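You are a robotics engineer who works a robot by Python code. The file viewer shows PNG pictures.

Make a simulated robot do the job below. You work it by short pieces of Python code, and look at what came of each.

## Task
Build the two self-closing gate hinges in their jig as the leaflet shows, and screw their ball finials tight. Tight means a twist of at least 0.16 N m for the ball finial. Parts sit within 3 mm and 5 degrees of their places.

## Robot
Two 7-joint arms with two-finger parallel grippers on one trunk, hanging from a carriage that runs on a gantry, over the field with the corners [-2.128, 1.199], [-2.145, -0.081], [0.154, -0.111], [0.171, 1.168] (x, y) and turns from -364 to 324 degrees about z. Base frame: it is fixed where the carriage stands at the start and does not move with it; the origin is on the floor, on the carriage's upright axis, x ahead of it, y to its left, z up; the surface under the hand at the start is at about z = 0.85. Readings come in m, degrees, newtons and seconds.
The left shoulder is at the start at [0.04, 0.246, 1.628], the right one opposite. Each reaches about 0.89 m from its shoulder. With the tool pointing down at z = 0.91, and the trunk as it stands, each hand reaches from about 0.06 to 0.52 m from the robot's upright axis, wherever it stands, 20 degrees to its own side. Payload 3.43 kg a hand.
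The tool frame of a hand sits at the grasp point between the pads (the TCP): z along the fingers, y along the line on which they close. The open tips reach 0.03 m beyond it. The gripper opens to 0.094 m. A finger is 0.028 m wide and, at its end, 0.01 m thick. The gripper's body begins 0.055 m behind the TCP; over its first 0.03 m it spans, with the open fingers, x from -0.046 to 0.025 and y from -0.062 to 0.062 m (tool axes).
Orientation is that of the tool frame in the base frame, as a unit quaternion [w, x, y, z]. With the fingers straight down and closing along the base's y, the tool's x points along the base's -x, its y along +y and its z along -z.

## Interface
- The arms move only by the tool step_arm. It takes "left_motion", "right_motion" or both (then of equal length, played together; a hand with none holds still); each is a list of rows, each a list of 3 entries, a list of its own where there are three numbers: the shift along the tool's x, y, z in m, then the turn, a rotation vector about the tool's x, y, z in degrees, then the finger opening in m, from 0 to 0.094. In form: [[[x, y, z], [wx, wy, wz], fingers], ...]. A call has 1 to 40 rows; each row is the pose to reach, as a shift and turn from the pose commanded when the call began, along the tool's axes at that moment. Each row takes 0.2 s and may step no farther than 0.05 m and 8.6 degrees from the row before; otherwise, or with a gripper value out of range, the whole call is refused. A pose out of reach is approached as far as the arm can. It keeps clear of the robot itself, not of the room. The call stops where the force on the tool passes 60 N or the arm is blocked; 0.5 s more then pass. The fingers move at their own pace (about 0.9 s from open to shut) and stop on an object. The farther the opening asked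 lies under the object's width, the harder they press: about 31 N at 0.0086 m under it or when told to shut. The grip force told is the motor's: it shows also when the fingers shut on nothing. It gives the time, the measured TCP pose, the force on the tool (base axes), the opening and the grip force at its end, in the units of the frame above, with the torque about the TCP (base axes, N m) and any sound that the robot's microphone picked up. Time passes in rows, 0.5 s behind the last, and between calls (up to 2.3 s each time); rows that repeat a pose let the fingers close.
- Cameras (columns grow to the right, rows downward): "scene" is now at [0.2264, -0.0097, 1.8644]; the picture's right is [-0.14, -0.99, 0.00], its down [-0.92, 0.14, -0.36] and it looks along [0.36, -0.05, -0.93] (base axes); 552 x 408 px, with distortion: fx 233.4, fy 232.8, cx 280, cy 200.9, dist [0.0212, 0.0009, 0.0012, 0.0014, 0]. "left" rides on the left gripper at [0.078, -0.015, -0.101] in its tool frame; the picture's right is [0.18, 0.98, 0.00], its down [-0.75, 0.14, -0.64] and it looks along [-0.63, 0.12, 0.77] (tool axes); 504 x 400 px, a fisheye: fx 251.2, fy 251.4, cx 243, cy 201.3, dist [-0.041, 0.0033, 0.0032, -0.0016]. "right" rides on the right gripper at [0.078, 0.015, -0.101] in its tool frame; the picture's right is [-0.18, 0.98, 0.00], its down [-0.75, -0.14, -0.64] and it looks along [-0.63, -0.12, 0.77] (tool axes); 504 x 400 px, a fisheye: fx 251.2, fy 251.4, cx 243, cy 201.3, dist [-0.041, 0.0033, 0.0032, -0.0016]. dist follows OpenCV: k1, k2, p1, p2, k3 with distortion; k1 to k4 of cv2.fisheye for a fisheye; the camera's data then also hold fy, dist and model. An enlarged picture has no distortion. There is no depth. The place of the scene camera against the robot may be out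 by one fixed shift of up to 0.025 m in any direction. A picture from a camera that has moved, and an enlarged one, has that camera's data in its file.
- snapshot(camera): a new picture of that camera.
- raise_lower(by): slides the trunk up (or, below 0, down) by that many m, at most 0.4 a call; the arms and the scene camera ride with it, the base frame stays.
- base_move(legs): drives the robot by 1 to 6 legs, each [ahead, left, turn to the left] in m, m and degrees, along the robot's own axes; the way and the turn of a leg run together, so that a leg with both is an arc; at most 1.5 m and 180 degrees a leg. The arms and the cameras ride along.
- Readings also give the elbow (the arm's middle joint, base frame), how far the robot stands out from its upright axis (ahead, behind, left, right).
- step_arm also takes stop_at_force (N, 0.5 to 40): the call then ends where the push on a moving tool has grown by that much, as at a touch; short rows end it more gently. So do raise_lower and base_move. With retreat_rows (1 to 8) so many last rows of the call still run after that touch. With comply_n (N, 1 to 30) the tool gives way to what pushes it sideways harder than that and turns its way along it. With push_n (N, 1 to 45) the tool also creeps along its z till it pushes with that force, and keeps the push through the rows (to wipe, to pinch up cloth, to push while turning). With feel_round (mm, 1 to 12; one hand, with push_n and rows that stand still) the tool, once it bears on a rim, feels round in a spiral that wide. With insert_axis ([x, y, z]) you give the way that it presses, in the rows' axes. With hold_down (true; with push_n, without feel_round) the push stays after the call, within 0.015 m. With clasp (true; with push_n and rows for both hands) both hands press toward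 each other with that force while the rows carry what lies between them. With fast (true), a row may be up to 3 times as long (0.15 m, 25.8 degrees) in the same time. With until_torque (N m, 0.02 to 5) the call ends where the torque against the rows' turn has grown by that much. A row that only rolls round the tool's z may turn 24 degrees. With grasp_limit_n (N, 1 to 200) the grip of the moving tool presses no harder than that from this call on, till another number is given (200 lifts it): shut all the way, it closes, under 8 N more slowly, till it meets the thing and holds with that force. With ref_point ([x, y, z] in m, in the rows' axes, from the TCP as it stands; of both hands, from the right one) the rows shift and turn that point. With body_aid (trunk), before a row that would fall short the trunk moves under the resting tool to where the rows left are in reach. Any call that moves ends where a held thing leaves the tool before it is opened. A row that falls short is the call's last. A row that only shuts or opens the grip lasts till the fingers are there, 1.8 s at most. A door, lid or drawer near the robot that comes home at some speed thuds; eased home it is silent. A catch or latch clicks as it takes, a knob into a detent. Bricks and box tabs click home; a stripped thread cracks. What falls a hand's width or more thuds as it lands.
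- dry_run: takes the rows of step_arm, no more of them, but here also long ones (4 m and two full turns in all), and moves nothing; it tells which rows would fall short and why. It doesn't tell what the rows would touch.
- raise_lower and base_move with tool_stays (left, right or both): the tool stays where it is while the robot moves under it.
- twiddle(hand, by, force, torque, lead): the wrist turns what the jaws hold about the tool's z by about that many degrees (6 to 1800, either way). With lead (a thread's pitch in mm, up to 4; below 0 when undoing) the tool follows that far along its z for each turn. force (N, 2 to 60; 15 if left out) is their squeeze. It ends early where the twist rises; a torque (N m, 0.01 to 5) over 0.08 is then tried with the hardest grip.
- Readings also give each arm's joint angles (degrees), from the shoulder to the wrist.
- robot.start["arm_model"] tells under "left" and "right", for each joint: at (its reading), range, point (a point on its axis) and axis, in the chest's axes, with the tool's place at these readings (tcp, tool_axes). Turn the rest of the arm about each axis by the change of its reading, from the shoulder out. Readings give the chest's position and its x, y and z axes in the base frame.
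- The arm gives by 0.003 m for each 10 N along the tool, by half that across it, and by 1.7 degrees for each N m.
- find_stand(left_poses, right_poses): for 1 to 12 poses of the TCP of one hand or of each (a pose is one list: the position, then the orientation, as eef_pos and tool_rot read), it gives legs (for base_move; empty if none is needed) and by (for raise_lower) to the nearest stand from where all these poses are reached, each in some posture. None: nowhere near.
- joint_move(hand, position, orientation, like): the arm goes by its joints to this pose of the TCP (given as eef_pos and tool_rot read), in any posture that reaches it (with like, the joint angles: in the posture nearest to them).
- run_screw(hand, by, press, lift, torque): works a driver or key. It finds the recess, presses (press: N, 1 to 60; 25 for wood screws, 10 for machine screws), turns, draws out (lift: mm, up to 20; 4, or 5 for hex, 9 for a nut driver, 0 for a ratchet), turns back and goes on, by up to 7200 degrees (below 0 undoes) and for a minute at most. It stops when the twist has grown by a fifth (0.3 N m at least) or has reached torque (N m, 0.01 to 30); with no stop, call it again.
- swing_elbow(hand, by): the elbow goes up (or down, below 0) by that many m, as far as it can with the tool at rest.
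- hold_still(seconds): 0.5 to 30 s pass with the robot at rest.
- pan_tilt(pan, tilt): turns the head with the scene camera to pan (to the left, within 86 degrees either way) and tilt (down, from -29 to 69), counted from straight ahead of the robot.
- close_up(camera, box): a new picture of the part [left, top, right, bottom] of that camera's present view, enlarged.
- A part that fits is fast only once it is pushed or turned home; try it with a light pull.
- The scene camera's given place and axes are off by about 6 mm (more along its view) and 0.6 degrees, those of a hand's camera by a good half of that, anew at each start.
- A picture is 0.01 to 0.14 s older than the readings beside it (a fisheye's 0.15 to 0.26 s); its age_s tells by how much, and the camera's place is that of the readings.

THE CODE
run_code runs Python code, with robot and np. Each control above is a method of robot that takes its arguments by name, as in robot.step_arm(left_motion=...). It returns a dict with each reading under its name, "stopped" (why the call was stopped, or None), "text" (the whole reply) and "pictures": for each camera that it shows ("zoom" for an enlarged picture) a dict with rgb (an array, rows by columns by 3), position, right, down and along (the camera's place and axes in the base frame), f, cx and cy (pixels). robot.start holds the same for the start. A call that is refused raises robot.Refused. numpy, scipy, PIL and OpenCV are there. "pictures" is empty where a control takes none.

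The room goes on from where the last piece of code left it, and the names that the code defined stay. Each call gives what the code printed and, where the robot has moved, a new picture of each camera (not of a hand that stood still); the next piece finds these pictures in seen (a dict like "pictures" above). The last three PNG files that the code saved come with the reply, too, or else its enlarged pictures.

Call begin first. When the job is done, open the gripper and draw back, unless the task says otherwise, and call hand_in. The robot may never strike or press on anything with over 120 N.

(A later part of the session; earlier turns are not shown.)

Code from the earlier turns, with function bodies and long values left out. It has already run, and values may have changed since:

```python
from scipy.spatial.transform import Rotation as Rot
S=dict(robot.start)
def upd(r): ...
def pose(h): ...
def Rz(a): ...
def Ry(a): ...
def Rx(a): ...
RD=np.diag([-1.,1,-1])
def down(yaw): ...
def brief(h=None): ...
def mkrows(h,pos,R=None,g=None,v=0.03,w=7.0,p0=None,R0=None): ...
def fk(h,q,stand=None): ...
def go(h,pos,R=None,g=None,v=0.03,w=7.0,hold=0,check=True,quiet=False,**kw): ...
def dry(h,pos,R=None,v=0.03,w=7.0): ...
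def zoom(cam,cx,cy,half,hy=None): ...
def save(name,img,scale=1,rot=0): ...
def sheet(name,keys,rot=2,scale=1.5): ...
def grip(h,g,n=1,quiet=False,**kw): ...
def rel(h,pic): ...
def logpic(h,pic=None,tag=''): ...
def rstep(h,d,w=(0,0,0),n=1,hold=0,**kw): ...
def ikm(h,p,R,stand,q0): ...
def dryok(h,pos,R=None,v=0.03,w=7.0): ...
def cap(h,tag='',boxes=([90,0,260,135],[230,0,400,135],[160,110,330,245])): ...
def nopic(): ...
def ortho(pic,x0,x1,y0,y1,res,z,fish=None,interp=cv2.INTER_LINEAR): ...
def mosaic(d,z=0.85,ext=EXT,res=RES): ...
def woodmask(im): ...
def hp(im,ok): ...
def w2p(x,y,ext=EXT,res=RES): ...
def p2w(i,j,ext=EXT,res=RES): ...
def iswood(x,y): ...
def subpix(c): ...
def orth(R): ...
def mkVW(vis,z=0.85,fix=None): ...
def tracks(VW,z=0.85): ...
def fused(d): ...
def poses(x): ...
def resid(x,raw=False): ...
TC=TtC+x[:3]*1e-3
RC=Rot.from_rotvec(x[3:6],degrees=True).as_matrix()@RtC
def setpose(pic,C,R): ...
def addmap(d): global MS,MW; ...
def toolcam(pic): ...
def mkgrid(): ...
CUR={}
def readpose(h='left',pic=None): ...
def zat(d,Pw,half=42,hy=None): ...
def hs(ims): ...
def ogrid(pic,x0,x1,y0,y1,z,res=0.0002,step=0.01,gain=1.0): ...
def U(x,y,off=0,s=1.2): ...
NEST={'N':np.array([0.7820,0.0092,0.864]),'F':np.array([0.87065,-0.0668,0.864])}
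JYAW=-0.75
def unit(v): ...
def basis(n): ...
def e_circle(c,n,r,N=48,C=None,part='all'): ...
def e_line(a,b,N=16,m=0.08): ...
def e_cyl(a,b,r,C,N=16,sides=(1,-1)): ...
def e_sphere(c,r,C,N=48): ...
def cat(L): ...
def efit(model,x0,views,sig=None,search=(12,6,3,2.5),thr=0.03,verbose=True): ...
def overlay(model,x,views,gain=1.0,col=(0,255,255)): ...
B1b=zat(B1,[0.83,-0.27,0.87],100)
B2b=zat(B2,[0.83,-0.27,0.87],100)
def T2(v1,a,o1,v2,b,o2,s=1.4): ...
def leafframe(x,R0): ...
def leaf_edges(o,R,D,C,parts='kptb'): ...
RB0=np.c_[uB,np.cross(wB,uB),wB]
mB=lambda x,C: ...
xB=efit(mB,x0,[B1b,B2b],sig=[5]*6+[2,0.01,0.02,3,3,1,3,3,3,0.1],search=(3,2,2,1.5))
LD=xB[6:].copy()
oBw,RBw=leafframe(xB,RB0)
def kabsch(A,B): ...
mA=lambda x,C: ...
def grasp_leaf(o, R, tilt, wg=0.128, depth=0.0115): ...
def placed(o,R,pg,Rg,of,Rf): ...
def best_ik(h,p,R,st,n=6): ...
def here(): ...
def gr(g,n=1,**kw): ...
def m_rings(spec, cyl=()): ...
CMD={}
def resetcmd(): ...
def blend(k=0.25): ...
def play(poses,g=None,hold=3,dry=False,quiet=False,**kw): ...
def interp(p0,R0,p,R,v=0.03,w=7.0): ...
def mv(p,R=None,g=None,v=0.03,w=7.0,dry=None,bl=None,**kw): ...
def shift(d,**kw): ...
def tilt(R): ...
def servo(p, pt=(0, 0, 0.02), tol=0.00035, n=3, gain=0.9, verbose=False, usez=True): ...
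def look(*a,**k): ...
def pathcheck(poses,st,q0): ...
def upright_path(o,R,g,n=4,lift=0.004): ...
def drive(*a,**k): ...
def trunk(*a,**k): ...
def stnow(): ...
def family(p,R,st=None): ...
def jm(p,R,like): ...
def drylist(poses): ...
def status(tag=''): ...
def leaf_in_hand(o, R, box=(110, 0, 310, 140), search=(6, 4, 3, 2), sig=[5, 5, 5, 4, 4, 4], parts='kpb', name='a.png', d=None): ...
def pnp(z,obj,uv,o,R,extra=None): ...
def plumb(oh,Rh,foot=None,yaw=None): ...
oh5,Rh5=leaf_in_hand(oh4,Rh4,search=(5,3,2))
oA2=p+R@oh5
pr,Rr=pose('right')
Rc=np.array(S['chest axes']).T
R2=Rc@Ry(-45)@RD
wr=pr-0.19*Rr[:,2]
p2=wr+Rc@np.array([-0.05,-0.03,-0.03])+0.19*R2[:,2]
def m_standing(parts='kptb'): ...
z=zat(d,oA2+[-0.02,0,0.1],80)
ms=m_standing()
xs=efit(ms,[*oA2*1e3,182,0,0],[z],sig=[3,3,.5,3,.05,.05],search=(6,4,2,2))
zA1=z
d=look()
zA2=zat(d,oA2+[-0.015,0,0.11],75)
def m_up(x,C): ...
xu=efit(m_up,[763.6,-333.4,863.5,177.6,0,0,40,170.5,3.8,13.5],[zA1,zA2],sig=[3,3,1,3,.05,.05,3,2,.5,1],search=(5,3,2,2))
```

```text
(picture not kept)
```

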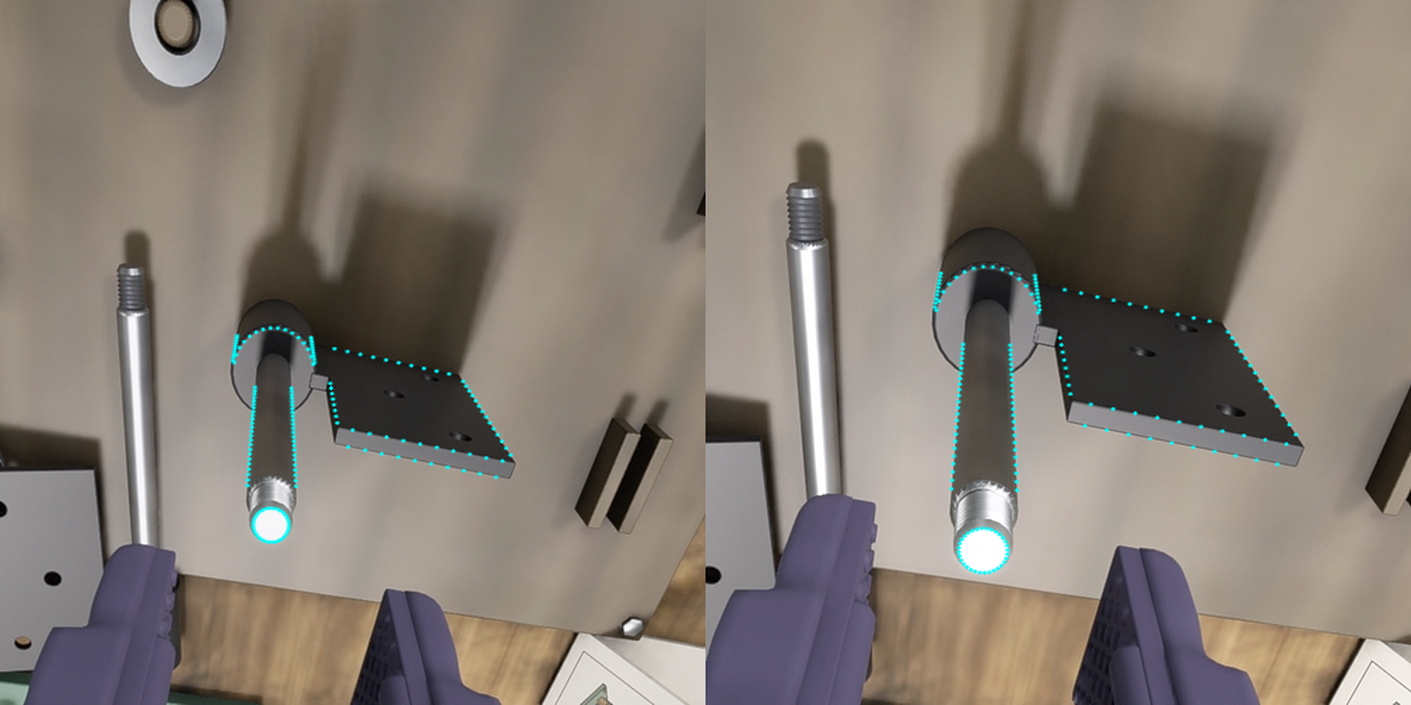

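```python
pa=np.array([0.7635,-0.3339])
servo([*pa,1.05],n=2)
shift([0,0,-0.05],v=0.006,stop_at_force=3)
servo([*pa,0.995],n=2)
shift([0,0,-0.005],v=0.003,stop_at_force=3)
d=look()
gr(0.0,grasp_limit_n=8); gr(0.0,grasp_limit_n=200,n=2)
d=look(); 
ow=np.array(xu[:3])*1e-3; Rw=Rz(xu[3])
ohA=d['R'].T@(ow-d['p']); RhA=d['R'].T@Rw; print(ohA*1e3)
shift([0,0,0.02],v=0.004)
ohA2,RhA2=leaf_in_hand(ohA,RhA,box=(190,40,350,170),search=(5,3,2),sig=[3,3,.5,.3,.3,3],parts='kb')
```

```text
err [ 0.09 -2.49 -5.19] z [-0.0032 -0.0001 -1.    ] n 282
  err [-0.47 -0.3   0.2 ] z [-0.0027  0.0001 -1.    ] n 278
  err [ 0.33  0.63 -0.9 ] z [-0.0028 -0.0008 -1.    ] n 278
mv F [0.5, 0.2, -0.1] T [0.02, 0.0, 0.02] gap 0.0347 ff 0.0 p [0.7628, -0.3355, 1.0214] q [73, 63, -126, 76, -38, 4, -90] 
  err [ 0.84  1.89 -6.03] z [-0.0026 -0.0001 -1.    ] n 225
  err [-0.03  0.26 -0.66] z [-0.0032  0.0012 -1.    ] n 220
mv F [0.5, -0.1, -0.5] T [-0.01, 0.0, 0.01] gap 0.0347 ff 0.0 p [0.763, -0.3338, 1.0105] q [71, 62, -126, 74, -37, 4, -90] 
look n 213 med 0.11 corr [ 0.09  0.67 -0.13  0.05  0.03 -0.02] sig [0.07 0.04 0.02] p [ 0.7639 -0.3341  1.0102] z [-0.0026  0.0002 -1.    ] yaw 87.88
grip F [0.4, 0.1, -0.9] T [0.01, 0.07, -0.02] gap 0.0119 ff 9.4 p [0.7628, -0.3339, 1.0105] q [71, 62, -126, 74, -37, 4, -90] 
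grip F [0.9, 0.7, -0.3] T [0.0, 0.02, -0.01] gap 0.0117 ff 30.4 p [0.7628, -0.3339, 1.0105] q [71, 62, -126, 74, -37, 4, -90] 
look n 219 med 0.12 corr [ 0.28  0.38  0.05 -0.04 -0.04 -0.05] sig [0.07 0.04 0.02] p [ 0.7637 -0.3342  1.0102] z [ 0.0005 -0.0001 -1.    ] yaw 87.75
[ -0.3322   0.2219 147.9322]
mv F [0.9, 0.1, -6.0] T [-0.01, -0.09, -0.01] gap 0.0117 ff 30.6 p [0.7651, -0.3341, 1.0306] q [74, 64, -126, 77, -40, 3, -90] 
fit [ -0.27  -0.1  147.29   0.08   0.12  -0.26] sd [0.15 0.07 0.21 0.1  0.05 0.12] n 60 / 62 med px 0.07 inl 0.85
at 225 s; pictures: scene, left, z.png, a.png
```

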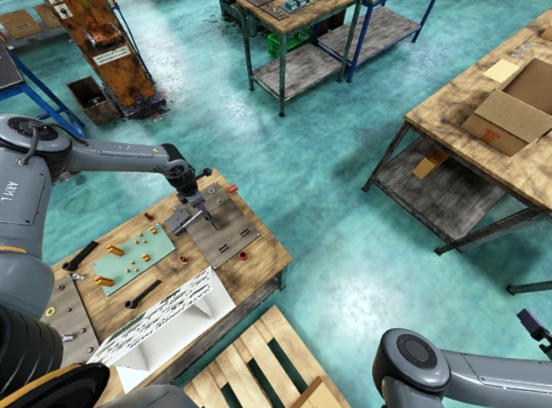

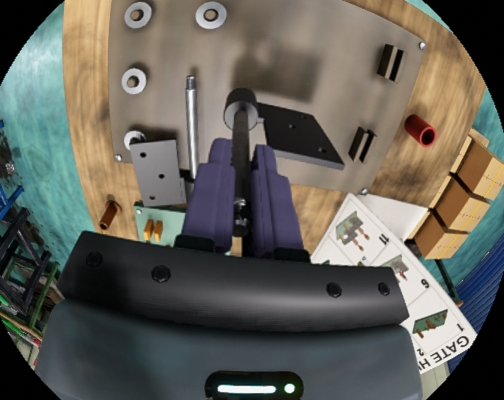

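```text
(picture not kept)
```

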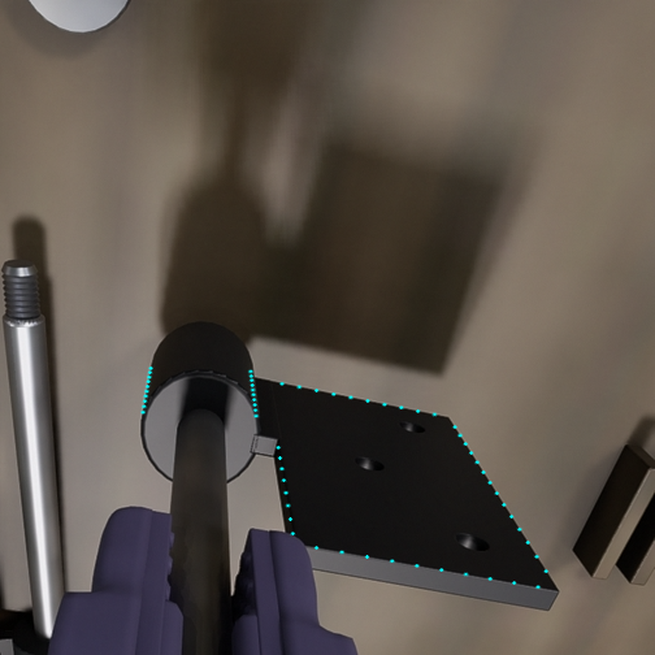

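```python
def toolfor(oh,Rh,ow,Rw):
    R=Rw@Rh.T; return np.array(ow)-R@oh,R
RF=Rz(-90+JYAW)
shift([0,0,0.05])
mv(*toolfor(ohA2,RhA2,NEST['F']+[0,0,0.07],RF),v=0.02,w=5)
mv(*toolfor(ohA2,RhA2,NEST['F']+[0,0,0.034],RF),v=0.01,bl=True)
ohA3,RhA3=leaf_in_hand(ohA2,RhA2,box=(190,40,350,170),search=(4,3,2),sig=[3,3,.5,.3,.3,3],parts='kb')
def leafstate(oh,Rh,nest):
    d=look(verbose=False); ow=d['p']+d['R']@oh; Rw=d['R']@Rh
    print('foot',((ow-nest)*1e3).round(2),'axis',Rw[:,2].round(4),'yaw err %.2f'%(np.degrees(np.arctan2(Rw[1,0],Rw[0,0]))+90-JYAW),'fork pt',((ow+Rw[:,0]*0.058-nest-RF[:,0]*0.058)*1e3).round(2),'n',d['n']); return ow,Rw
ow,Rw=leafstate(ohA3,RhA3,NEST['F'])
```

```text
mv F [-0.4, -0.6, -6.2] T [0.0, -0.08, 0.02] gap 0.0117 ff 30.9 p [0.7619, -0.3343, 1.0801] q [81, 70, -124, 85, -48, 0, -91] 
mv F [0.2, 0.2, -4.6] T [0.11, 0.01, -0.02] gap 0.0117 ff 31.5 p [0.8711, -0.0643, 1.0832] q [70, 98, -125, 81, -36, 10, -29] 
mv F [0.2, -0.1, -5.1] T [0.09, 0.0, 0.02] gap 0.0117 ff 30.8 p [0.871, -0.0647, 1.047] q [66, 92, -131, 77, -26, 13, -23] 
fit [  0.07  -0.19 146.77   0.12   0.15   0.16] sd [0.15 0.07 0.23 0.09 0.06 0.11] n 59 / 62 med px 0.13 inl 0.83
foot [ 1.69  1.41 35.58] axis [-0.0066 -0.0035  1.    ] yaw err -0.00 fork pt [ 1.68  1.41 35.37] n 292
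at 233 s; pictures: scene, left, a.png, z.png
```

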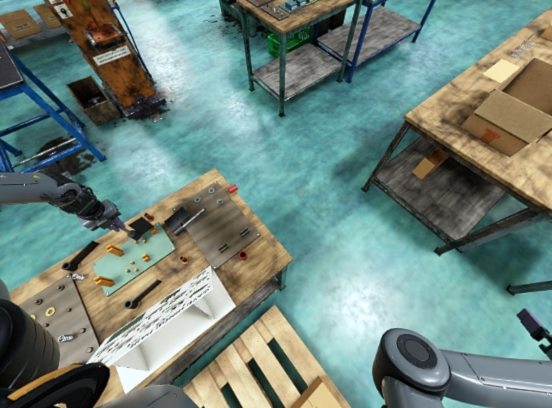

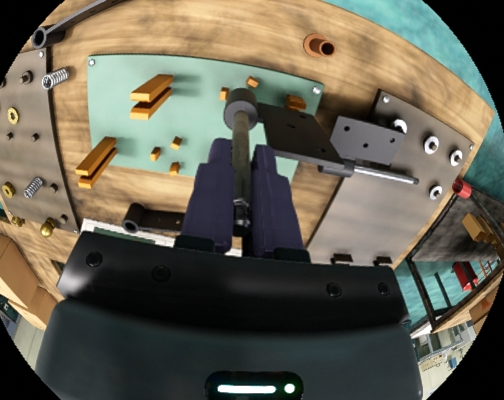

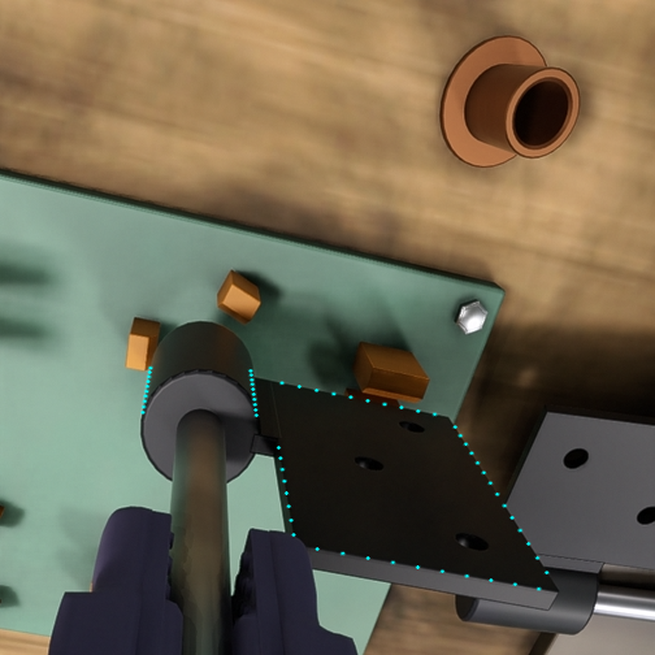

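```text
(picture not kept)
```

```python
def correct_part(oh,Rh,ow_t,Rw_t,rot=0.8,gain=0.9,**kw):
    # move so that the held part's frame goes to the target, from the last look
    p,R=CUR['p'],CUR['R']; ow=p+R@oh; Rw=R@Rh
    D=Rot.from_rotvec(rot*Rot.from_matrix(Rw_t@Rw.T).as_rotvec()).as_matrix()
    oc=CMD['p']+CMD['R']@oh; Rn=D@CMD['R']
    return mv(oc+gain*(np.array(ow_t)-ow)-Rn@oh,Rn,bl=False,quiet=True,dry=False,**kw)
correct_part(ohA3,RhA3,NEST['F']+[0,0,0.031],RF,v=0.003); ow,Rw=leafstate(ohA3,RhA3,NEST['F'])
for i in range(2):
    if np.linalg.norm((ow-NEST['F'])[:2])>0.0004:
        correct_part(ohA3,RhA3,[*NEST['F'][:2],ow[2]-0.001],RF,rot=0); ow,Rw=leafstate(ohA3,RhA3,NEST['F'])
shift([0,0,-0.011],v=0.002,stop_at_force=4); ow,Rw=leafstate(ohA3,RhA3,NEST['F'])
```

```text
foot [-0.47 -1.12 31.45] axis [-0.0008  0.0007  1.    ] yaw err -0.01 fork pt [-0.48 -1.12 31.49] n 292
foot [ 0.08 -0.76 30.31] axis [-0.0004  0.0002  1.    ] yaw err -0.02 fork pt [ 0.06 -0.76 30.32] n 287
foot [ 0.08  0.16 29.41] axis [-0.0005  0.0003  1.    ] yaw err -0.01 fork pt [ 0.07  0.16 29.43] n 285
mv F [-0.6, 1.0, -4.2] T [0.1, 0.06, -0.06] gap 0.0117 ff 31.1 p [0.871, -0.0678, 1.0281] q [63, 88, -133, 74, -21, 15, -19] 
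foot [-0.14 -0.91 18.11] axis [0.001  0.0001 1.    ] yaw err -0.06 fork pt [-0.2  -0.91 18.12] n 262
at 238 s; pictures: scene, left, z.png
```

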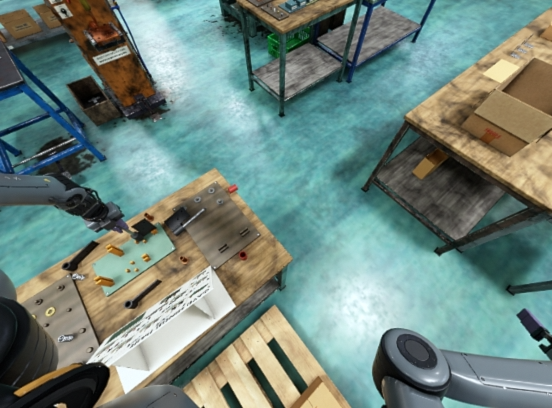

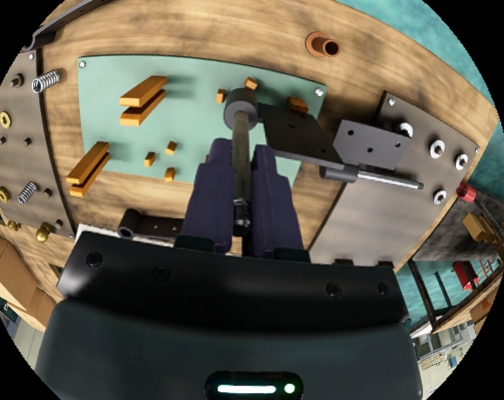

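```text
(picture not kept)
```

```python
shift([0,0.0006,-0.022],v=0.002,stop_at_force=6); upd(robot.hold_still(seconds=0.6)); status(); ow,Rw=leafstate(ohA3,RhA3,NEST['F'])
_=leaf_in_hand(ohA3,RhA3,box=(190,40,350,170),search=(4,3,2),sig=[3,3,.5,.3,.3,3],parts='kb')
```

```text
mv F [-0.9, 0.0, -5.5] T [0.1, -0.03, 0.01] gap 0.0117 ff 31.3 p [0.8709, -0.0663, 1.0107] q [56, 85, -130, 71, -17, 16, -16] STOP stopped in row 13 (left hand): the force on the tool changed by as much as was asked; the comma
 F [0.1, -0.3, -4.9] T [0.09, -0.01, 0.01] gap 0.0117 ff 31.0 p [0.8709, -0.0662, 1.0107] q [56, 85, -130, 71, -17, 16, -16] 
foot [-0.76  0.62 -0.46] axis [-0.0008  0.      1.    ] yaw err -0.02 fork pt [-0.78  0.62 -0.46] n 235
fit [  0.09  -0.34 146.54   0.06  -0.07   0.15] sd [0.22 0.08 0.29 0.1  0.13 0.13] n 52 / 62 med px 0.11 inl 0.79
at 242 s; pictures: scene, left, z.png, a.png
```

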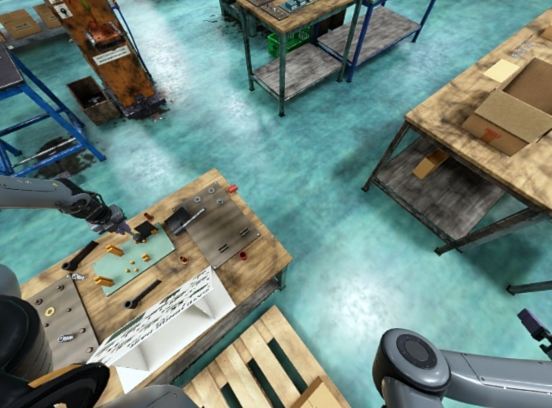

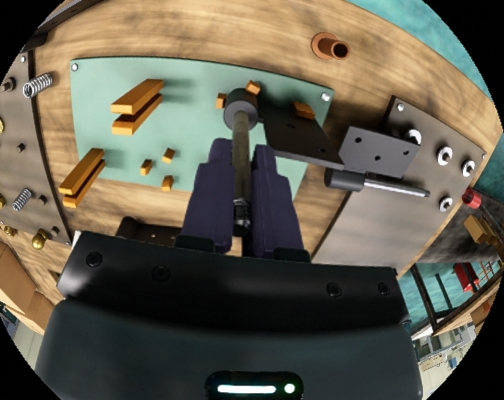

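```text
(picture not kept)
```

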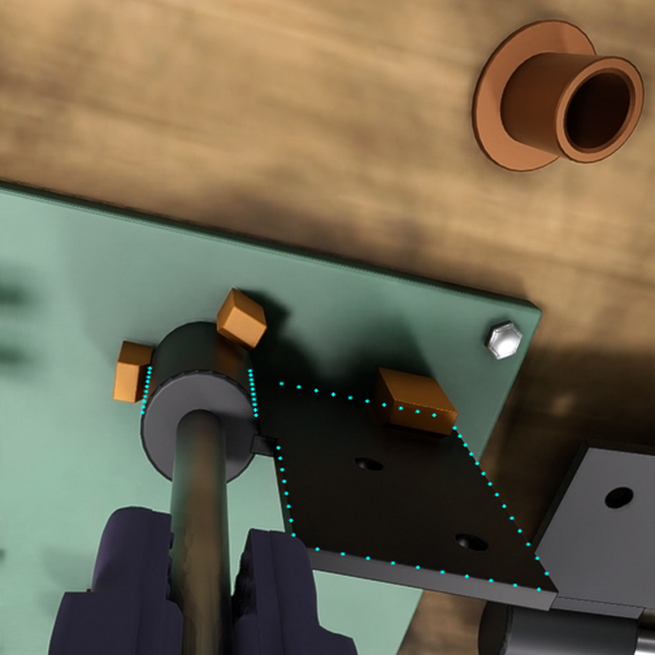

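```python
gr(0.016,n=2); gr(0.034)
shift([0,0,0.07],v=0.008)
d=look(); z1=zat(d,NEST['F']+[0,-0.015,0.11],75)
mv([*NEST['F'][:2],1.09],down(-100)); d=look(); z2=zat(d,NEST['F']+[0,-0.015,0.11],75)
def fit_leaf(nest,views,name='a.png'):
    x=efit(m_up,[nest[0]*1e3,nest[1]*1e3,863,-90.75,0,0,44,172,4.02,14.03],views,sig=[2,2,1,2,.3,.3,1,1,.02,.05],search=(8,4,2,2)); save(name,overlay(m_up,x,views,gain=1.3),1.2)
    o=x[:3]*1e-3; R=Rx(x[4])@Ry(x[5])@Rz(x[3]); tip=o+R[:,2]*x[7]*1e-3; print('tip',tip*1e3,'knuckle top',x[2]+x[6]); return tip,x
tipF,xF=fit_leaf(NEST['F'],[z1,z2])
```

```text
grip F [0.4, -0.2, 0.5] T [0.04, -0.02, 0.0] gap 0.0157 ff 0.0 p [0.8714, -0.0666, 1.0108] q [56, 85, -130, 71, -17, 16, -16] 
grip F [-0.6, 0.4, -0.2] T [-0.02, -0.01, 0.01] gap 0.0335 ff 0.1 p [0.8714, -0.0665, 1.0107] q [56, 85, -130, 71, -16, 16, -16] 
mv F [0.4, 0.0, -0.8] T [-0.03, 0.0, 0.01] gap 0.0335 ff 0.1 p [0.8709, -0.0658, 1.0816] q [62, 98, -119, 81, -34, 11, -27] 
look n 400 med 0.13 corr [ 0.27 -0.49  0.28  0.02 -0.06  0.06] sig [0.04 0.04 0.02] p [ 0.8713 -0.0665  1.0816] z [-0.0035 -0.0032 -1.    ] yaw 179.72
mv F [0.0, 0.4, -0.1] T [-0.01, -0.02, 0.02] gap 0.0335 ff 0.0 p [0.8707, -0.0658, 1.0885] q [66, 99, -120, 82, -37, 10, 52] 
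look n 332 med 0.08 corr [-0.47 -0.68  0.12 -0.08  0.07  0.08] sig [0.09 0.06 0.06] p [ 0.8708 -0.0662  1.0893] z [ 0.0001 -0.0043 -1.    ] yaw -100.15
fit [870.51 -66.09 865.32 -90.87   0.16   0.03  44.72 171.05   4.    14.02] sd [0.06 0.06 0.19 0.06 0.03 0.03 0.42 0.21 0.01 0.04] n 293 / 336 med px 0.37 inl 0.69
tip [ 870.6107  -66.5785 1036.3638] knuckle top 910.0371344962917
at 249 s; pictures: scene, left, z.png, a.png
```

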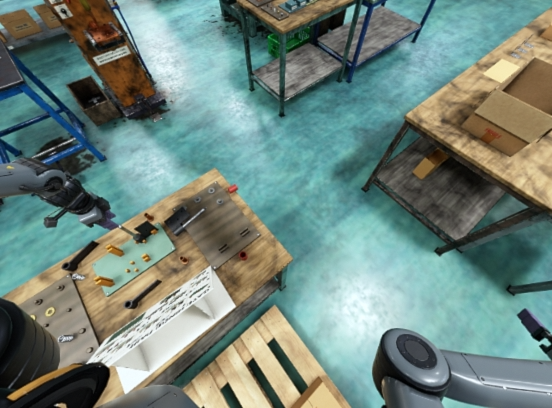

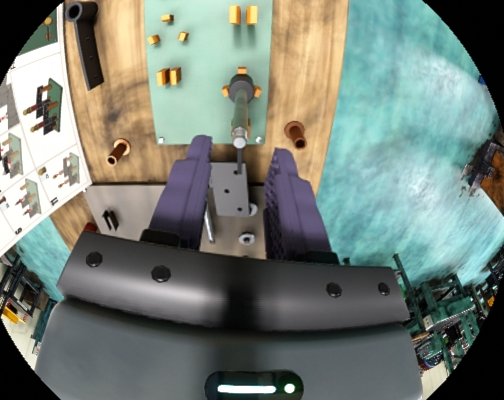

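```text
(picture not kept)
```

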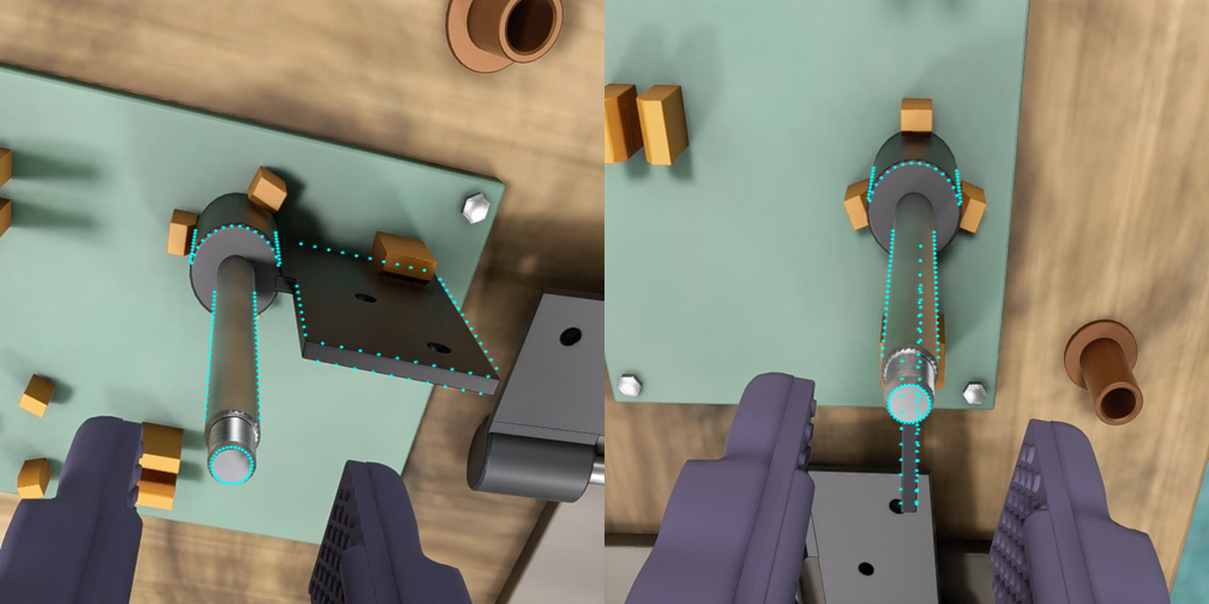

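```python
for tl in(30,35):
  gB=grasp_leaf(oBw,RBw,tl,depth=0.0105); print(tl,gB[0],gB[1][:,2])
  for st in((0.152,-0.098,-75,1.46),(0.152,-0.098,-88,1.47),(0.152,-0.098,-88,1.52)):
    print(st); family(*gB,st)
```

```text
30 [ 0.8146 -0.3173  0.8961] [-0.0352  0.4435 -0.8956]
(0.152, -0.098, -75, 1.46)
   [  60   31 -142   20  -61   43   84] [ 0.62 -0.27  1.29]
   [ 49  35 -21   2 -62 -61  21] [ 0.64 -0.25  1.29]
   [ 32  34   9  26 -58 -84  15] [ 0.63 -0.19  1.24]
(0.152, -0.098, -88, 1.47)
   [  61   55 -135   46  -52   30   93] [ 0.67 -0.29  1.35]
   [ 40  53 -77  24 -76   0  62] [ 0.66 -0.28  1.3 ]
   [ 16  44  18  28 -74 -73  31] [ 0.64 -0.22  1.25]
(0.152, -0.098, -88, 1.52)
   [  53   45 -147   33  -35   44  108] [ 0.64 -0.3   1.35]
   [  42   39 -132   12  -51   47   89] [ 0.6  -0.29  1.3 ]
   [ 31  43  -2   2 -49 -57   9] [ 0.63 -0.28  1.32]
   [ 22  42  11  15 -50 -66  10] [ 0.63 -0.24  1.3 ]
35 [ 0.8146 -0.3178  0.8958] [-0.0413  0.5196 -0.8534]
(0.152, -0.098, -75, 1.46)
   [ 48  33 -11   2 -49 -74   9] [ 0.63 -0.25  1.29]
   [ 34  32   8  24 -46 -89   5] [ 0.62 -0.2   1.24]
(0.152, -0.098, -88, 1.47)
   [  52   46 -127   25  -65   36   81] [ 0.63 -0.31  1.3 ]
   [  44   37 -131    4  -68   49   74] [ 0.59 -0.31  1.25]
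   [ 37  45 -16   2 -68 -56  27] [ 0.64 -0.29  1.29]
   [ 20  42  21  24 -66 -81  22] [ 0.64 -0.23  1.25]
(0.152, -0.098, -88, 1.52)
   [ 31  40   7   2 -34 -69  -5] [ 0.63 -0.28  1.32]
   [ 25  39  13  12 -36 -74  -3] [ 0.63 -0.26  1.3 ]
at 249 s; pictures: none, as the robot has not moved
```

```python
mv([0.84,-0.12,1.22],down(-90),g=0.03)
drive(0.152,-0.098,-88); assert not S['stopped']
trunk(1.45); assert not S['stopped']
gB=grasp_leaf(oBw,RBw,30,depth=0.0105)
mv(gB[0]+[0,0,0.10],gB[1])
mv(gB[0]+[0,0,0.04],gB[1],v=0.015,bl=True,dry=True)
d=look(); z=zat(d,oBw+RBw@[0.03,0,0.07],95)
mB2=lambda x,C: leaf_edges(*leafframe(x,RB0),LD,C)
x_=efit(mB2,xB[:6],[z,B1b,B2b],sig=[3,3,3,3,3,3],search=(4,3,2,2)); print(xB[:6].round(2))
save('a.png',overlay(mB2,x_,[z]),1.3)
```

```text
mv F [0.3, -0.4, 0.2] T [0.0, -0.02, 0.0] gap 0.0296 ff 0.1 p [0.8408, -0.1187, 1.2222] q [75, 111, -98, 100, -68, 2, 64] 
stand [0.1568, -0.0991, -88.0] [0.1534, -0.098, 1.5763]
drive F [0.6, 0.0, 0.2] T [0.03, 0.0, 0.01] gap 0.0296 ff 0.0 p [0.8217, -0.2747, 1.2214] q [75, 111, -97, 100, -68, 2, 64] 
chest [0.1551, -0.098, 1.4511]
trunk F [0.4, 0.4, 0.0] T [0.01, 0.03, 0.0] gap 0.0296 ff 0.0 p [0.8236, -0.2756, 1.0967] q [74, 111, -97, 100, -67, 2, 64] 
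mv F [0.0, 0.3, -0.7] T [0.0, 0.02, 0.01] gap 0.0296 ff 0.1 p [0.8143, -0.3162, 0.994] q [65, 75, -103, 65, -80, 6, 83] 
mv F [0.0, -0.2, 0.9] T [-0.05, -0.01, -0.04] gap 0.0296 ff 0.1 p [0.8134, -0.3154, 0.9347] q [57, 68, -104, 55, -72, 11, 82] 
look n 211 med 0.08 corr [ 0.36  0.69  1.69  0.   -0.11  0.06] sig [0.05 0.03 0.04] p [ 0.8143 -0.3157  0.9366] z [-0.0376  0.4434 -0.8955] yaw -85.34
fit [ 803.95 -183.45  866.81    0.93    1.92   -0.05] sd [0.04 0.05 0.18 0.1  0.18 0.03] n 336 / 384 med px 0.27 inl 0.78
[ 803.93 -183.39  866.85    0.99    1.98   -0.14]
at 258 s; pictures: scene, right, left, z.png, a.png
```

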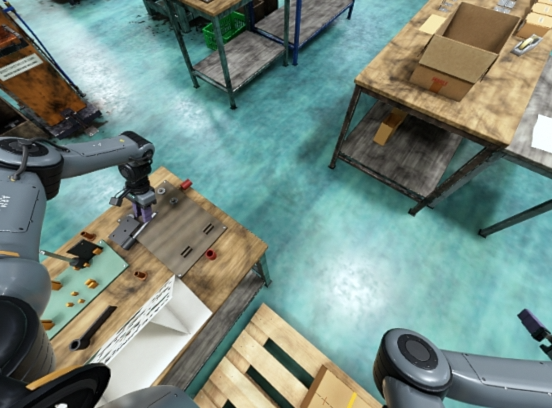

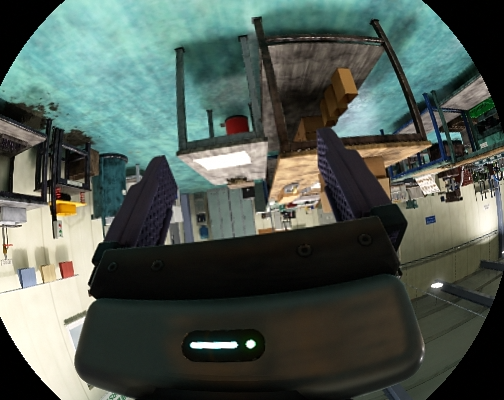

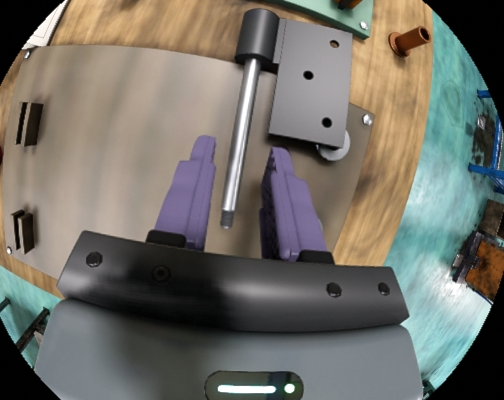

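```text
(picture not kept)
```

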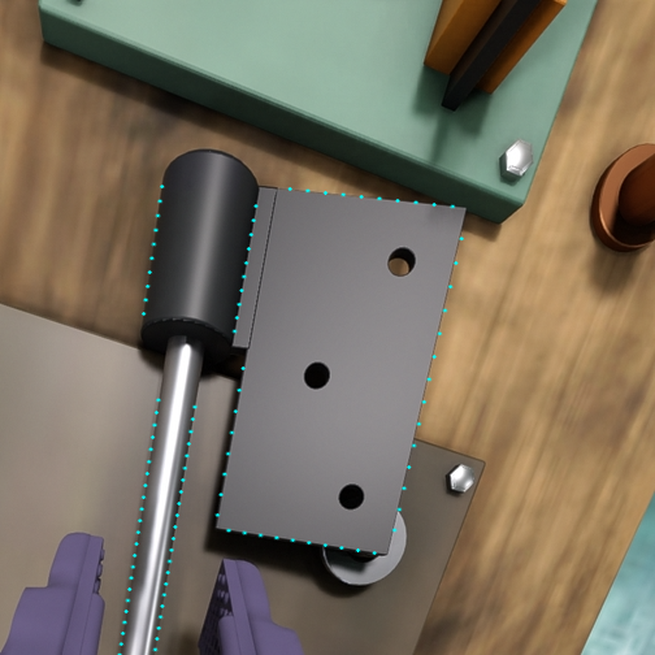

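```python
oBw,RBw=leafframe(x_,RB0); gB=grasp_leaf(oBw,RBw,30,depth=0.0108)
servo(gB[0]+[0,0,0.035],pt=(0,0,0),tol=0.0007,n=1)
shift([0,0,-0.027],v=0.005,stop_at_force=5)
servo(gB[0]+[0,0,0.008],pt=(0,0,0),tol=0.0005,n=2)
shift([0,0,-0.0085],v=0.002,stop_at_force=4)
d=look(); print((d['p']-gB[0])*1e3)
assert np.linalg.norm(d['p']-gB[0])<0.002
gr(0.0,grasp_limit_n=200)
d=look(); oh=d['R'].T@(oBw-d['p']); Rh=d['R'].T@RBw; print(oh*1e3)
oh,Rh=leaf_in_hand(oh,Rh,box=(190,0,390,150),name='b.png')
shift([0,0,0.025],v=0.004)
oh2,Rh2=leaf_in_hand(oh,Rh,box=(190,0,390,150),search=(10,6,4,2))
```

```text
err [ 0.5  -1.89 -5.77] z [-0.0376  0.4434 -0.8955] n 211
  err [ 0.64 -0.08 -0.67] z [-0.0376  0.443  -0.8957] n 197
mv F [0.6, 0.0, -0.3] T [-0.02, 0.01, -0.01] gap 0.0296 ff 0.0 p [0.8141, -0.3182, 0.9031] q [53, 62, -105, 46, -69, 14, 80] 
  err [ 0.65  0.27 -0.39] z [-0.0377  0.443  -0.8957] n 132
  err [-0.15 -0.23 -0.53] z [-0.0375  0.4426 -0.8959] n 135
mv F [0.4, -0.3, -1.0] T [-0.01, 0.03, -0.01] gap 0.0296 ff 0.1 p [0.8142, -0.3185, 0.8977] q [52, 60, -105, 44, -68, 15, 79] 
look n 120 med 0.06 corr [-0.4   0.93 -0.27  0.02 -0.06 -0.01] sig [0.08 0.03 0.05] p [ 0.8144 -0.3175  0.8965] z [-0.0379  0.4429 -0.8957] yaw -85.36
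[-0.3631  0.0377  0.5741]
grip F [-1.1, 0.3, 3.4] T [0.14, -0.01, 0.03] gap 0.0112 ff 31.0 p [0.8143, -0.3186, 0.8976] q [52, 60, -105, 44, -68, 15, 79] 
look n 121 med 0.06 corr [ 0.41  1.61 -0.03 -0.12  0.04 -0.  ] sig [0.08 0.03 0.05] p [ 0.8145 -0.3176  0.8965] z [-0.0372  0.4429 -0.8958] yaw -85.39
[107.3159   0.376   86.4262]
fit [108.05   0.38  85.7    1.51   0.19   0.97] sd [0.13 0.05 0.23 0.23 0.15 0.15] n 93 / 110 med px 0.17 inl 0.86
mv F [-0.2, 4.0, -3.9] T [-0.19, 0.03, 0.03] gap 0.0112 ff 30.9 p [0.8147, -0.3144, 0.9197] q [57, 65, -107, 52, -70, 13, 82] 
fit [103.33  -3.29  87.23  -4.16   1.27  -4.74] sd [0.14 0.11 0.37 0.43 0.25 0.25] n 57 / 110 med px 0.50 inl 0.72
at 267 s; pictures: scene, left, z.png, b.png, a.png
```

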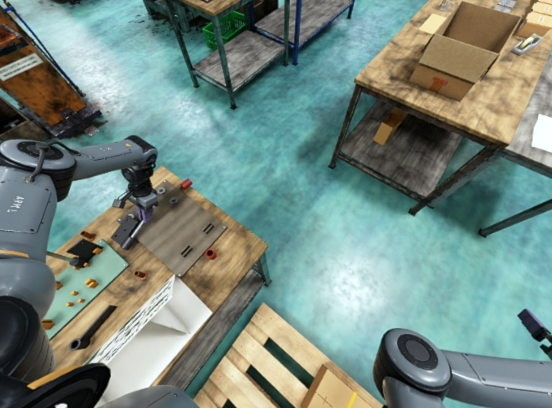

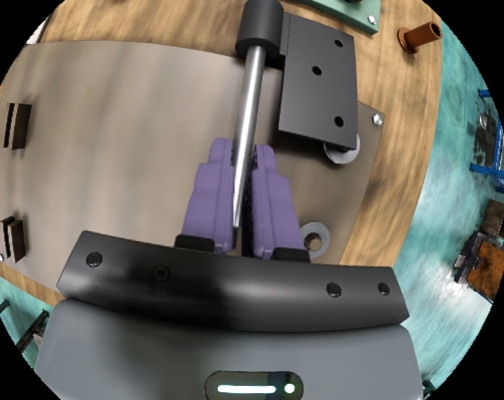

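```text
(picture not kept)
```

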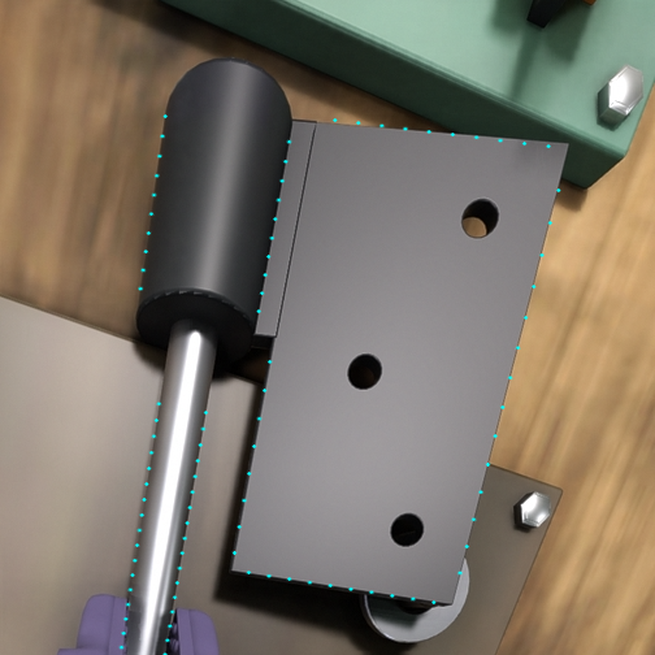

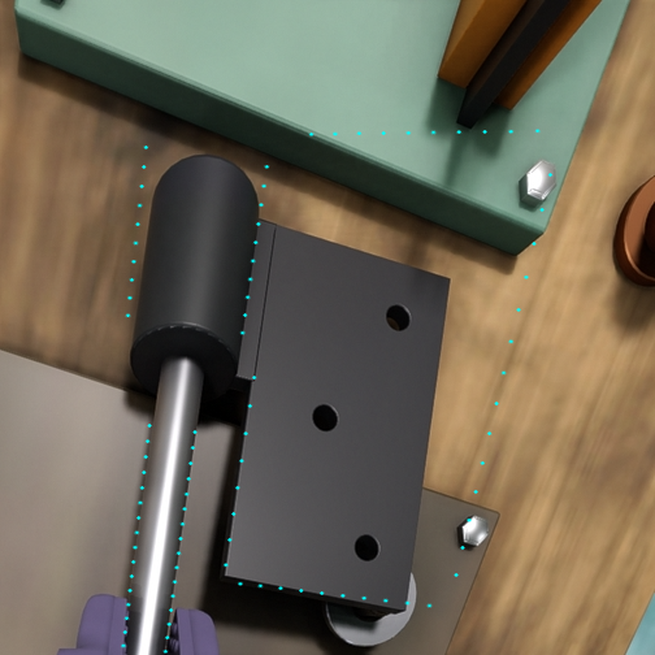

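```python
z=setpose(dict(robot.close_up(camera='left',box=[190,0,390,150])['pictures']['zoom']),TC,RC)
sg=np.sign((TC-oh)@Rh[:,1])*2.5
o4,R4=pnp(z,[[75.2,sg,0],[75.2,sg,99.2],[19.2,sg,99.2],[60,sg,15.3],[42.2,sg,49.6],[60,sg,84]],[U(*a,0,1.3) for a in[(449,279),(405,609),(224,576),(397,317),(325,417),(366,547)]],oh,Rh,extra=lambda oo,RR:[(oo+RR[:,2]*0.12)[1]*3e3,(oo+RR[:,2]*0.14)[1]*3e3])
oh3,Rh3=leaf_in_hand(o4,R4,box=(190,0,390,150),search=(4,3,2))
print('pin at w=128 in tool',(oh3+Rh3[:,2]*0.128)*1e3,'before',(oh+Rh[:,2]*0.128)*1e3,'dir',Rh3[:,2],Rh[:,2])
d=look(); ow=d['p']+d['R']@oh3; Rw=d['R']@Rh3; print(ow,Rw,'cmd-actual',(CMD['p']-d['p'])*1e3)
```

```text
pnp [ 94.07  -0.46 105.76   9.73 -10.52   6.41] rms 0.63
fit [ 94.36  -0.35 105.27   0.35   0.56   0.17] sd [0.12 0.07 0.23 0.14 0.13 0.14] n 92 / 110 med px 0.13 inl 0.82
pin at w=128 in tool [-3.9325  0.4083 23.2786] before [-2.9616  0.1303 21.9906] dir [-0.7679  0.006  -0.6405] [-0.8673 -0.002  -0.4978]
look n 173 med 0.07 corr [-0.4   0.77  0.21 -0.08  0.04 -0.02] sig [0.05 0.03 0.05] p [ 0.8146 -0.3144  0.9194] z [-0.0358  0.4439 -0.8954] yaw -85.49
[ 0.8038 -0.1835  0.8671] [[ 0.9961  0.0315  0.0829]
 [ 0.0733  0.2348 -0.9693]
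 [-0.05    0.9715  0.2315]] cmd-actual [ 1.0394 -4.3786  0.6372]
at 267 s; pictures: a.png, z.png
```

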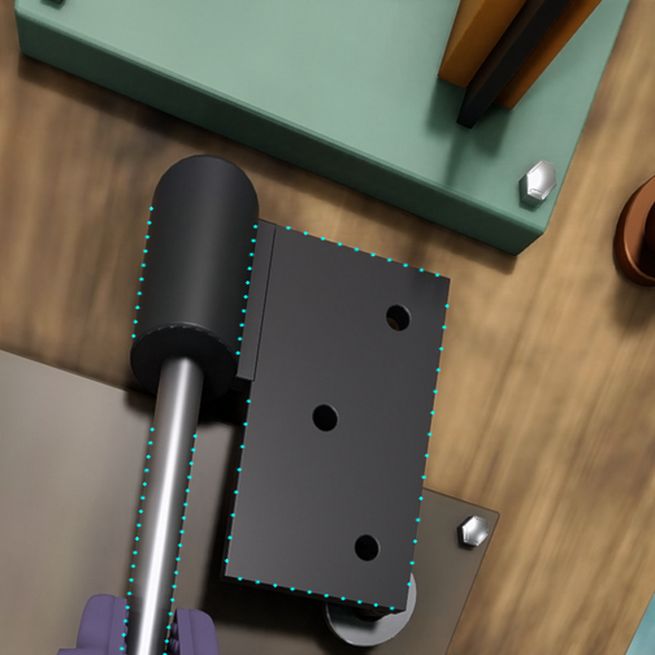

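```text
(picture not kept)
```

```python
def pivot_to(oh,Rh,pitch,dfoot=(0,0,0),n=8):
    p,R=here(); ow=p+R@oh; w=(R@Rh)[:,2]; ax=unit(np.cross(w,[0,0,1])); ang=np.radians(pitch)-np.arcsin(w[2]); piv=ow-0.0145*np.cross(ax,w); out=[]
    for i in range(n+1):
        D=Rot.from_rotvec(ax*ang*i/n).as_matrix(); out.append((piv+D@(p-piv)+np.array(dfoot)*i/n,D@R))
    print('pivot',piv); return out
play(pivot_to(oh3,Rh3,35,(0,0.001,0.0005),n=10),dry=True)
oh4,Rh4=leaf_in_hand(oh3,Rh3,box=(190,0,390,150),search=(12,8,4,2))
p,R=here(); print(p+R@oh4,R@Rh4)
```

```text
pivot [ 0.8041 -0.1868  0.853 ]
mv F [-2.9, -1.6, 0.1] T [0.07, -0.02, 0.12] gap 0.0112 ff 30.6 p [0.8103, -0.2788, 0.9628] q [54, 94, -103, 88, -46, 3, 88] 
fit [ 89.94  -0.41 108.26  -5.21   1.57  -4.89] sd [1.08 0.13 1.03 0.44 1.25 0.39] n 58 / 110 med px 0.44 inl 0.76
[ 0.802  -0.181   0.8622] [[ 0.9895 -0.1199  0.0805]
 [ 0.1332  0.542  -0.8297]
 [ 0.0558  0.8318  0.5523]]
at 270 s; pictures: scene, left, a.png
```

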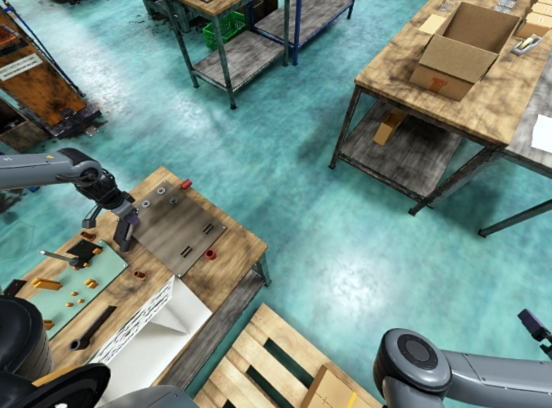

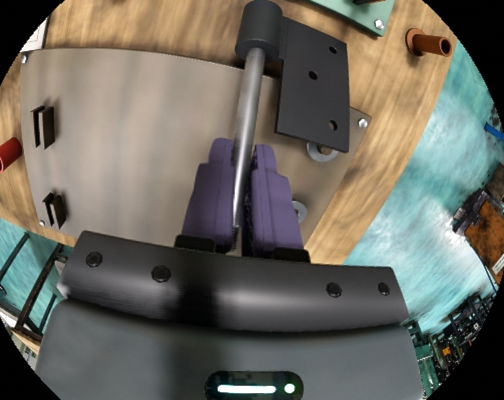

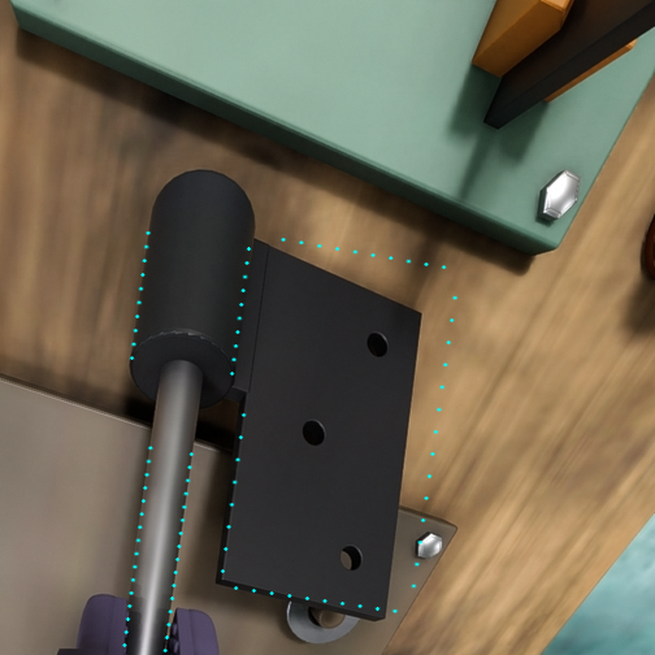

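```python
def pnp_leaf(uv,oh,Rh,box=(190,0,390,150)):
    z=setpose(dict(robot.close_up(camera='left',box=list(box))['pictures']['zoom']),TC,RC)
    sg=np.sign((TC-oh)@Rh[:,1])*2.5
    o4,R4=pnp(z,[[75.2,sg,0],[75.2,sg,99.2],[19.2,sg,99.2],[60,sg,15.3],[42.2,sg,49.6],[60,sg,84]],[U(*a,0,1.3) for a in uv],oh,Rh,extra=lambda oo,RR:[(oo+RR[:,2]*0.12)[1]*3e3,(oo+RR[:,2]*0.14)[1]*3e3])
    return leaf_in_hand(o4,R4,box=box,search=(4,3,2))
def leafinfo(oh,Rh):
    w=Rh[:,2]; c=np.array([-0.014,0,0.028])-oh; s=c@w; dist=np.linalg.norm((c-s*w)[[0,2]])
    p,R=here(); ow=p+R@oh; Rw=R@Rh
    print('corner depth %.1f at w %.1f'%(dist*1e3,s*1e3),'angle to tool z %.1f'%np.degrees(np.arccos(-w[2])),'foot',ow,'pitch %.1f'%np.degrees(np.arcsin(Rw[2,2])),'u',Rw[:,0].round(3),'plate corner',ow+Rw[:,0]*0.075); return ow,Rw
oh4,Rh4=pnp_leaf([(420,313),(386,614),(222,579),(377,344),(314,433),(350,558)],oh3,Rh3)
_=leafinfo(oh4,Rh4); _=leafinfo(oh3,Rh3); _=leafinfo(oh,Rh); _=leafinfo(oh5,Rh5)
```

```text
pnp [ 90.85  -0.2  110.     3.87  -2.45   3.58] rms 0.84
fit [ 91.67  -0.22 108.42   0.87   0.91   0.61] sd [0.11 0.08 0.26 0.12 0.13 0.13] n 86 / 110 med px 0.12 inl 0.92
corner depth 9.4 at w 132.5 angle to tool z 48.7 foot [ 0.8021 -0.1793  0.8622] pitch 36.5 u [ 0.992 -0.011 -0.129] plate corner [ 0.8765 -0.1801  0.8525]
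corner depth 10.1 at w 132.7 angle to tool z 50.2 foot [ 0.8018 -0.1769  0.8656] pitch 35.0 u [ 0.998  0.056 -0.042] plate corner [ 0.8766 -0.1726  0.8624]
corner depth 10.7 at w 134.6 angle to tool z 60.1 foot [ 0.8015 -0.1648  0.8862] pitch 25.0 u [0.979 0.144 0.147] plate corner [ 0.8749 -0.154   0.8972]
corner depth 11.6 at w 131.9 angle to tool z 53.8 foot [ 0.8022 -0.1726  0.8747] pitch 31.4 u [-0.955 -0.2   -0.221] plate corner [ 0.7306 -0.1876  0.8581]
at 270 s; pictures: a.png
```

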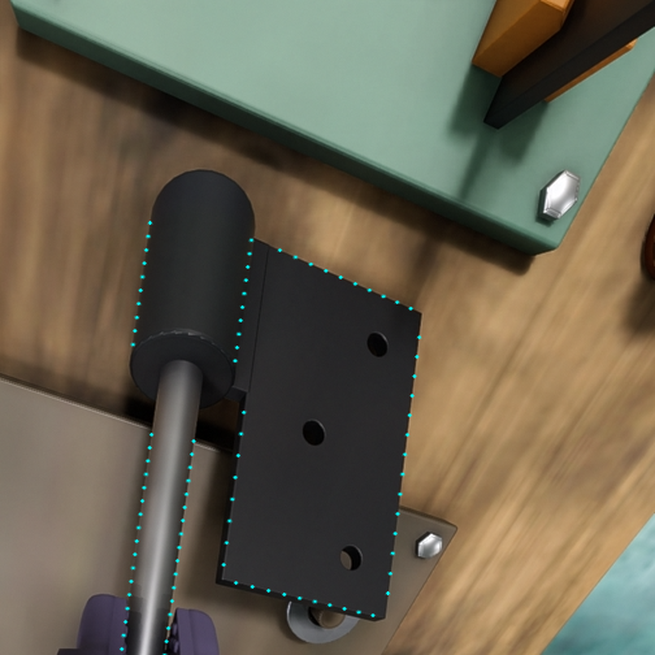

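```python
look()
play(pivot_to(oh4,Rh4,62,(0,-0.005,0.0015),n=12),dry=True)
oh6,Rh6=leaf_in_hand(oh4,Rh4,box=(190,0,390,150),search=(12,8,4,2))
_=leafinfo(oh6,Rh6)
```

```text
look n 210 med 0.09 corr [-0.21  0.32  0.6   0.01  0.03 -0.02] sig [0.04 0.04 0.03] p [ 0.81   -0.279   0.9632] z [-0.0056  0.0837 -0.9965] yaw -85.44
pivot [ 0.8026 -0.1875  0.8512]
mv F [0.4, -0.3, -5.2] T [-0.12, 0.08, -0.03] gap 0.0112 ff 30.7 p [0.8023, -0.2257, 0.9917] q [56, 113, -121, 103, -6, 4, 80] 
fit [ 90.89  -0.05 106.92   0.54   0.62   0.63] sd [0.11 0.12 0.28 0.16 0.16 0.13] n 81 / 110 med px 0.16 inl 0.89
corner depth 8.6 at w 131.0 angle to tool z 49.3 foot [ 0.8002 -0.1786  0.8604] pitch 61.3 u [ 0.994 -0.074 -0.081] plate corner [ 0.8747 -0.1841  0.8544]
at 274 s; pictures: scene, left, z.png, a.png
```

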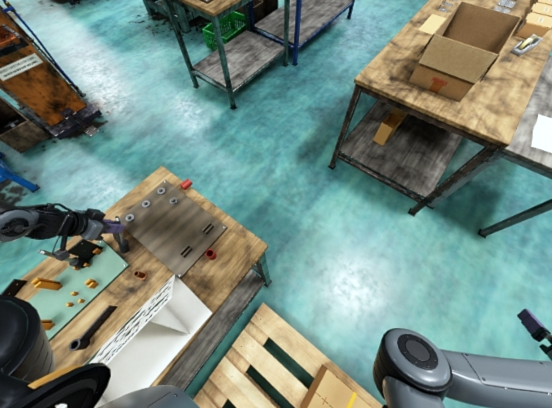

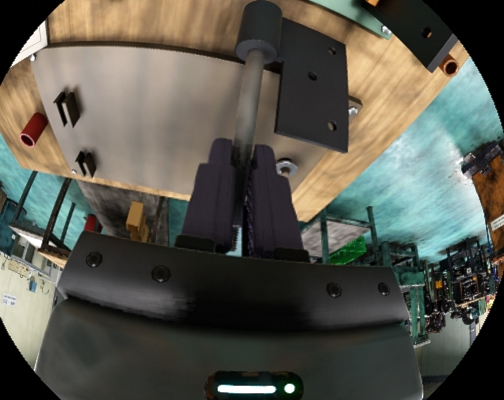

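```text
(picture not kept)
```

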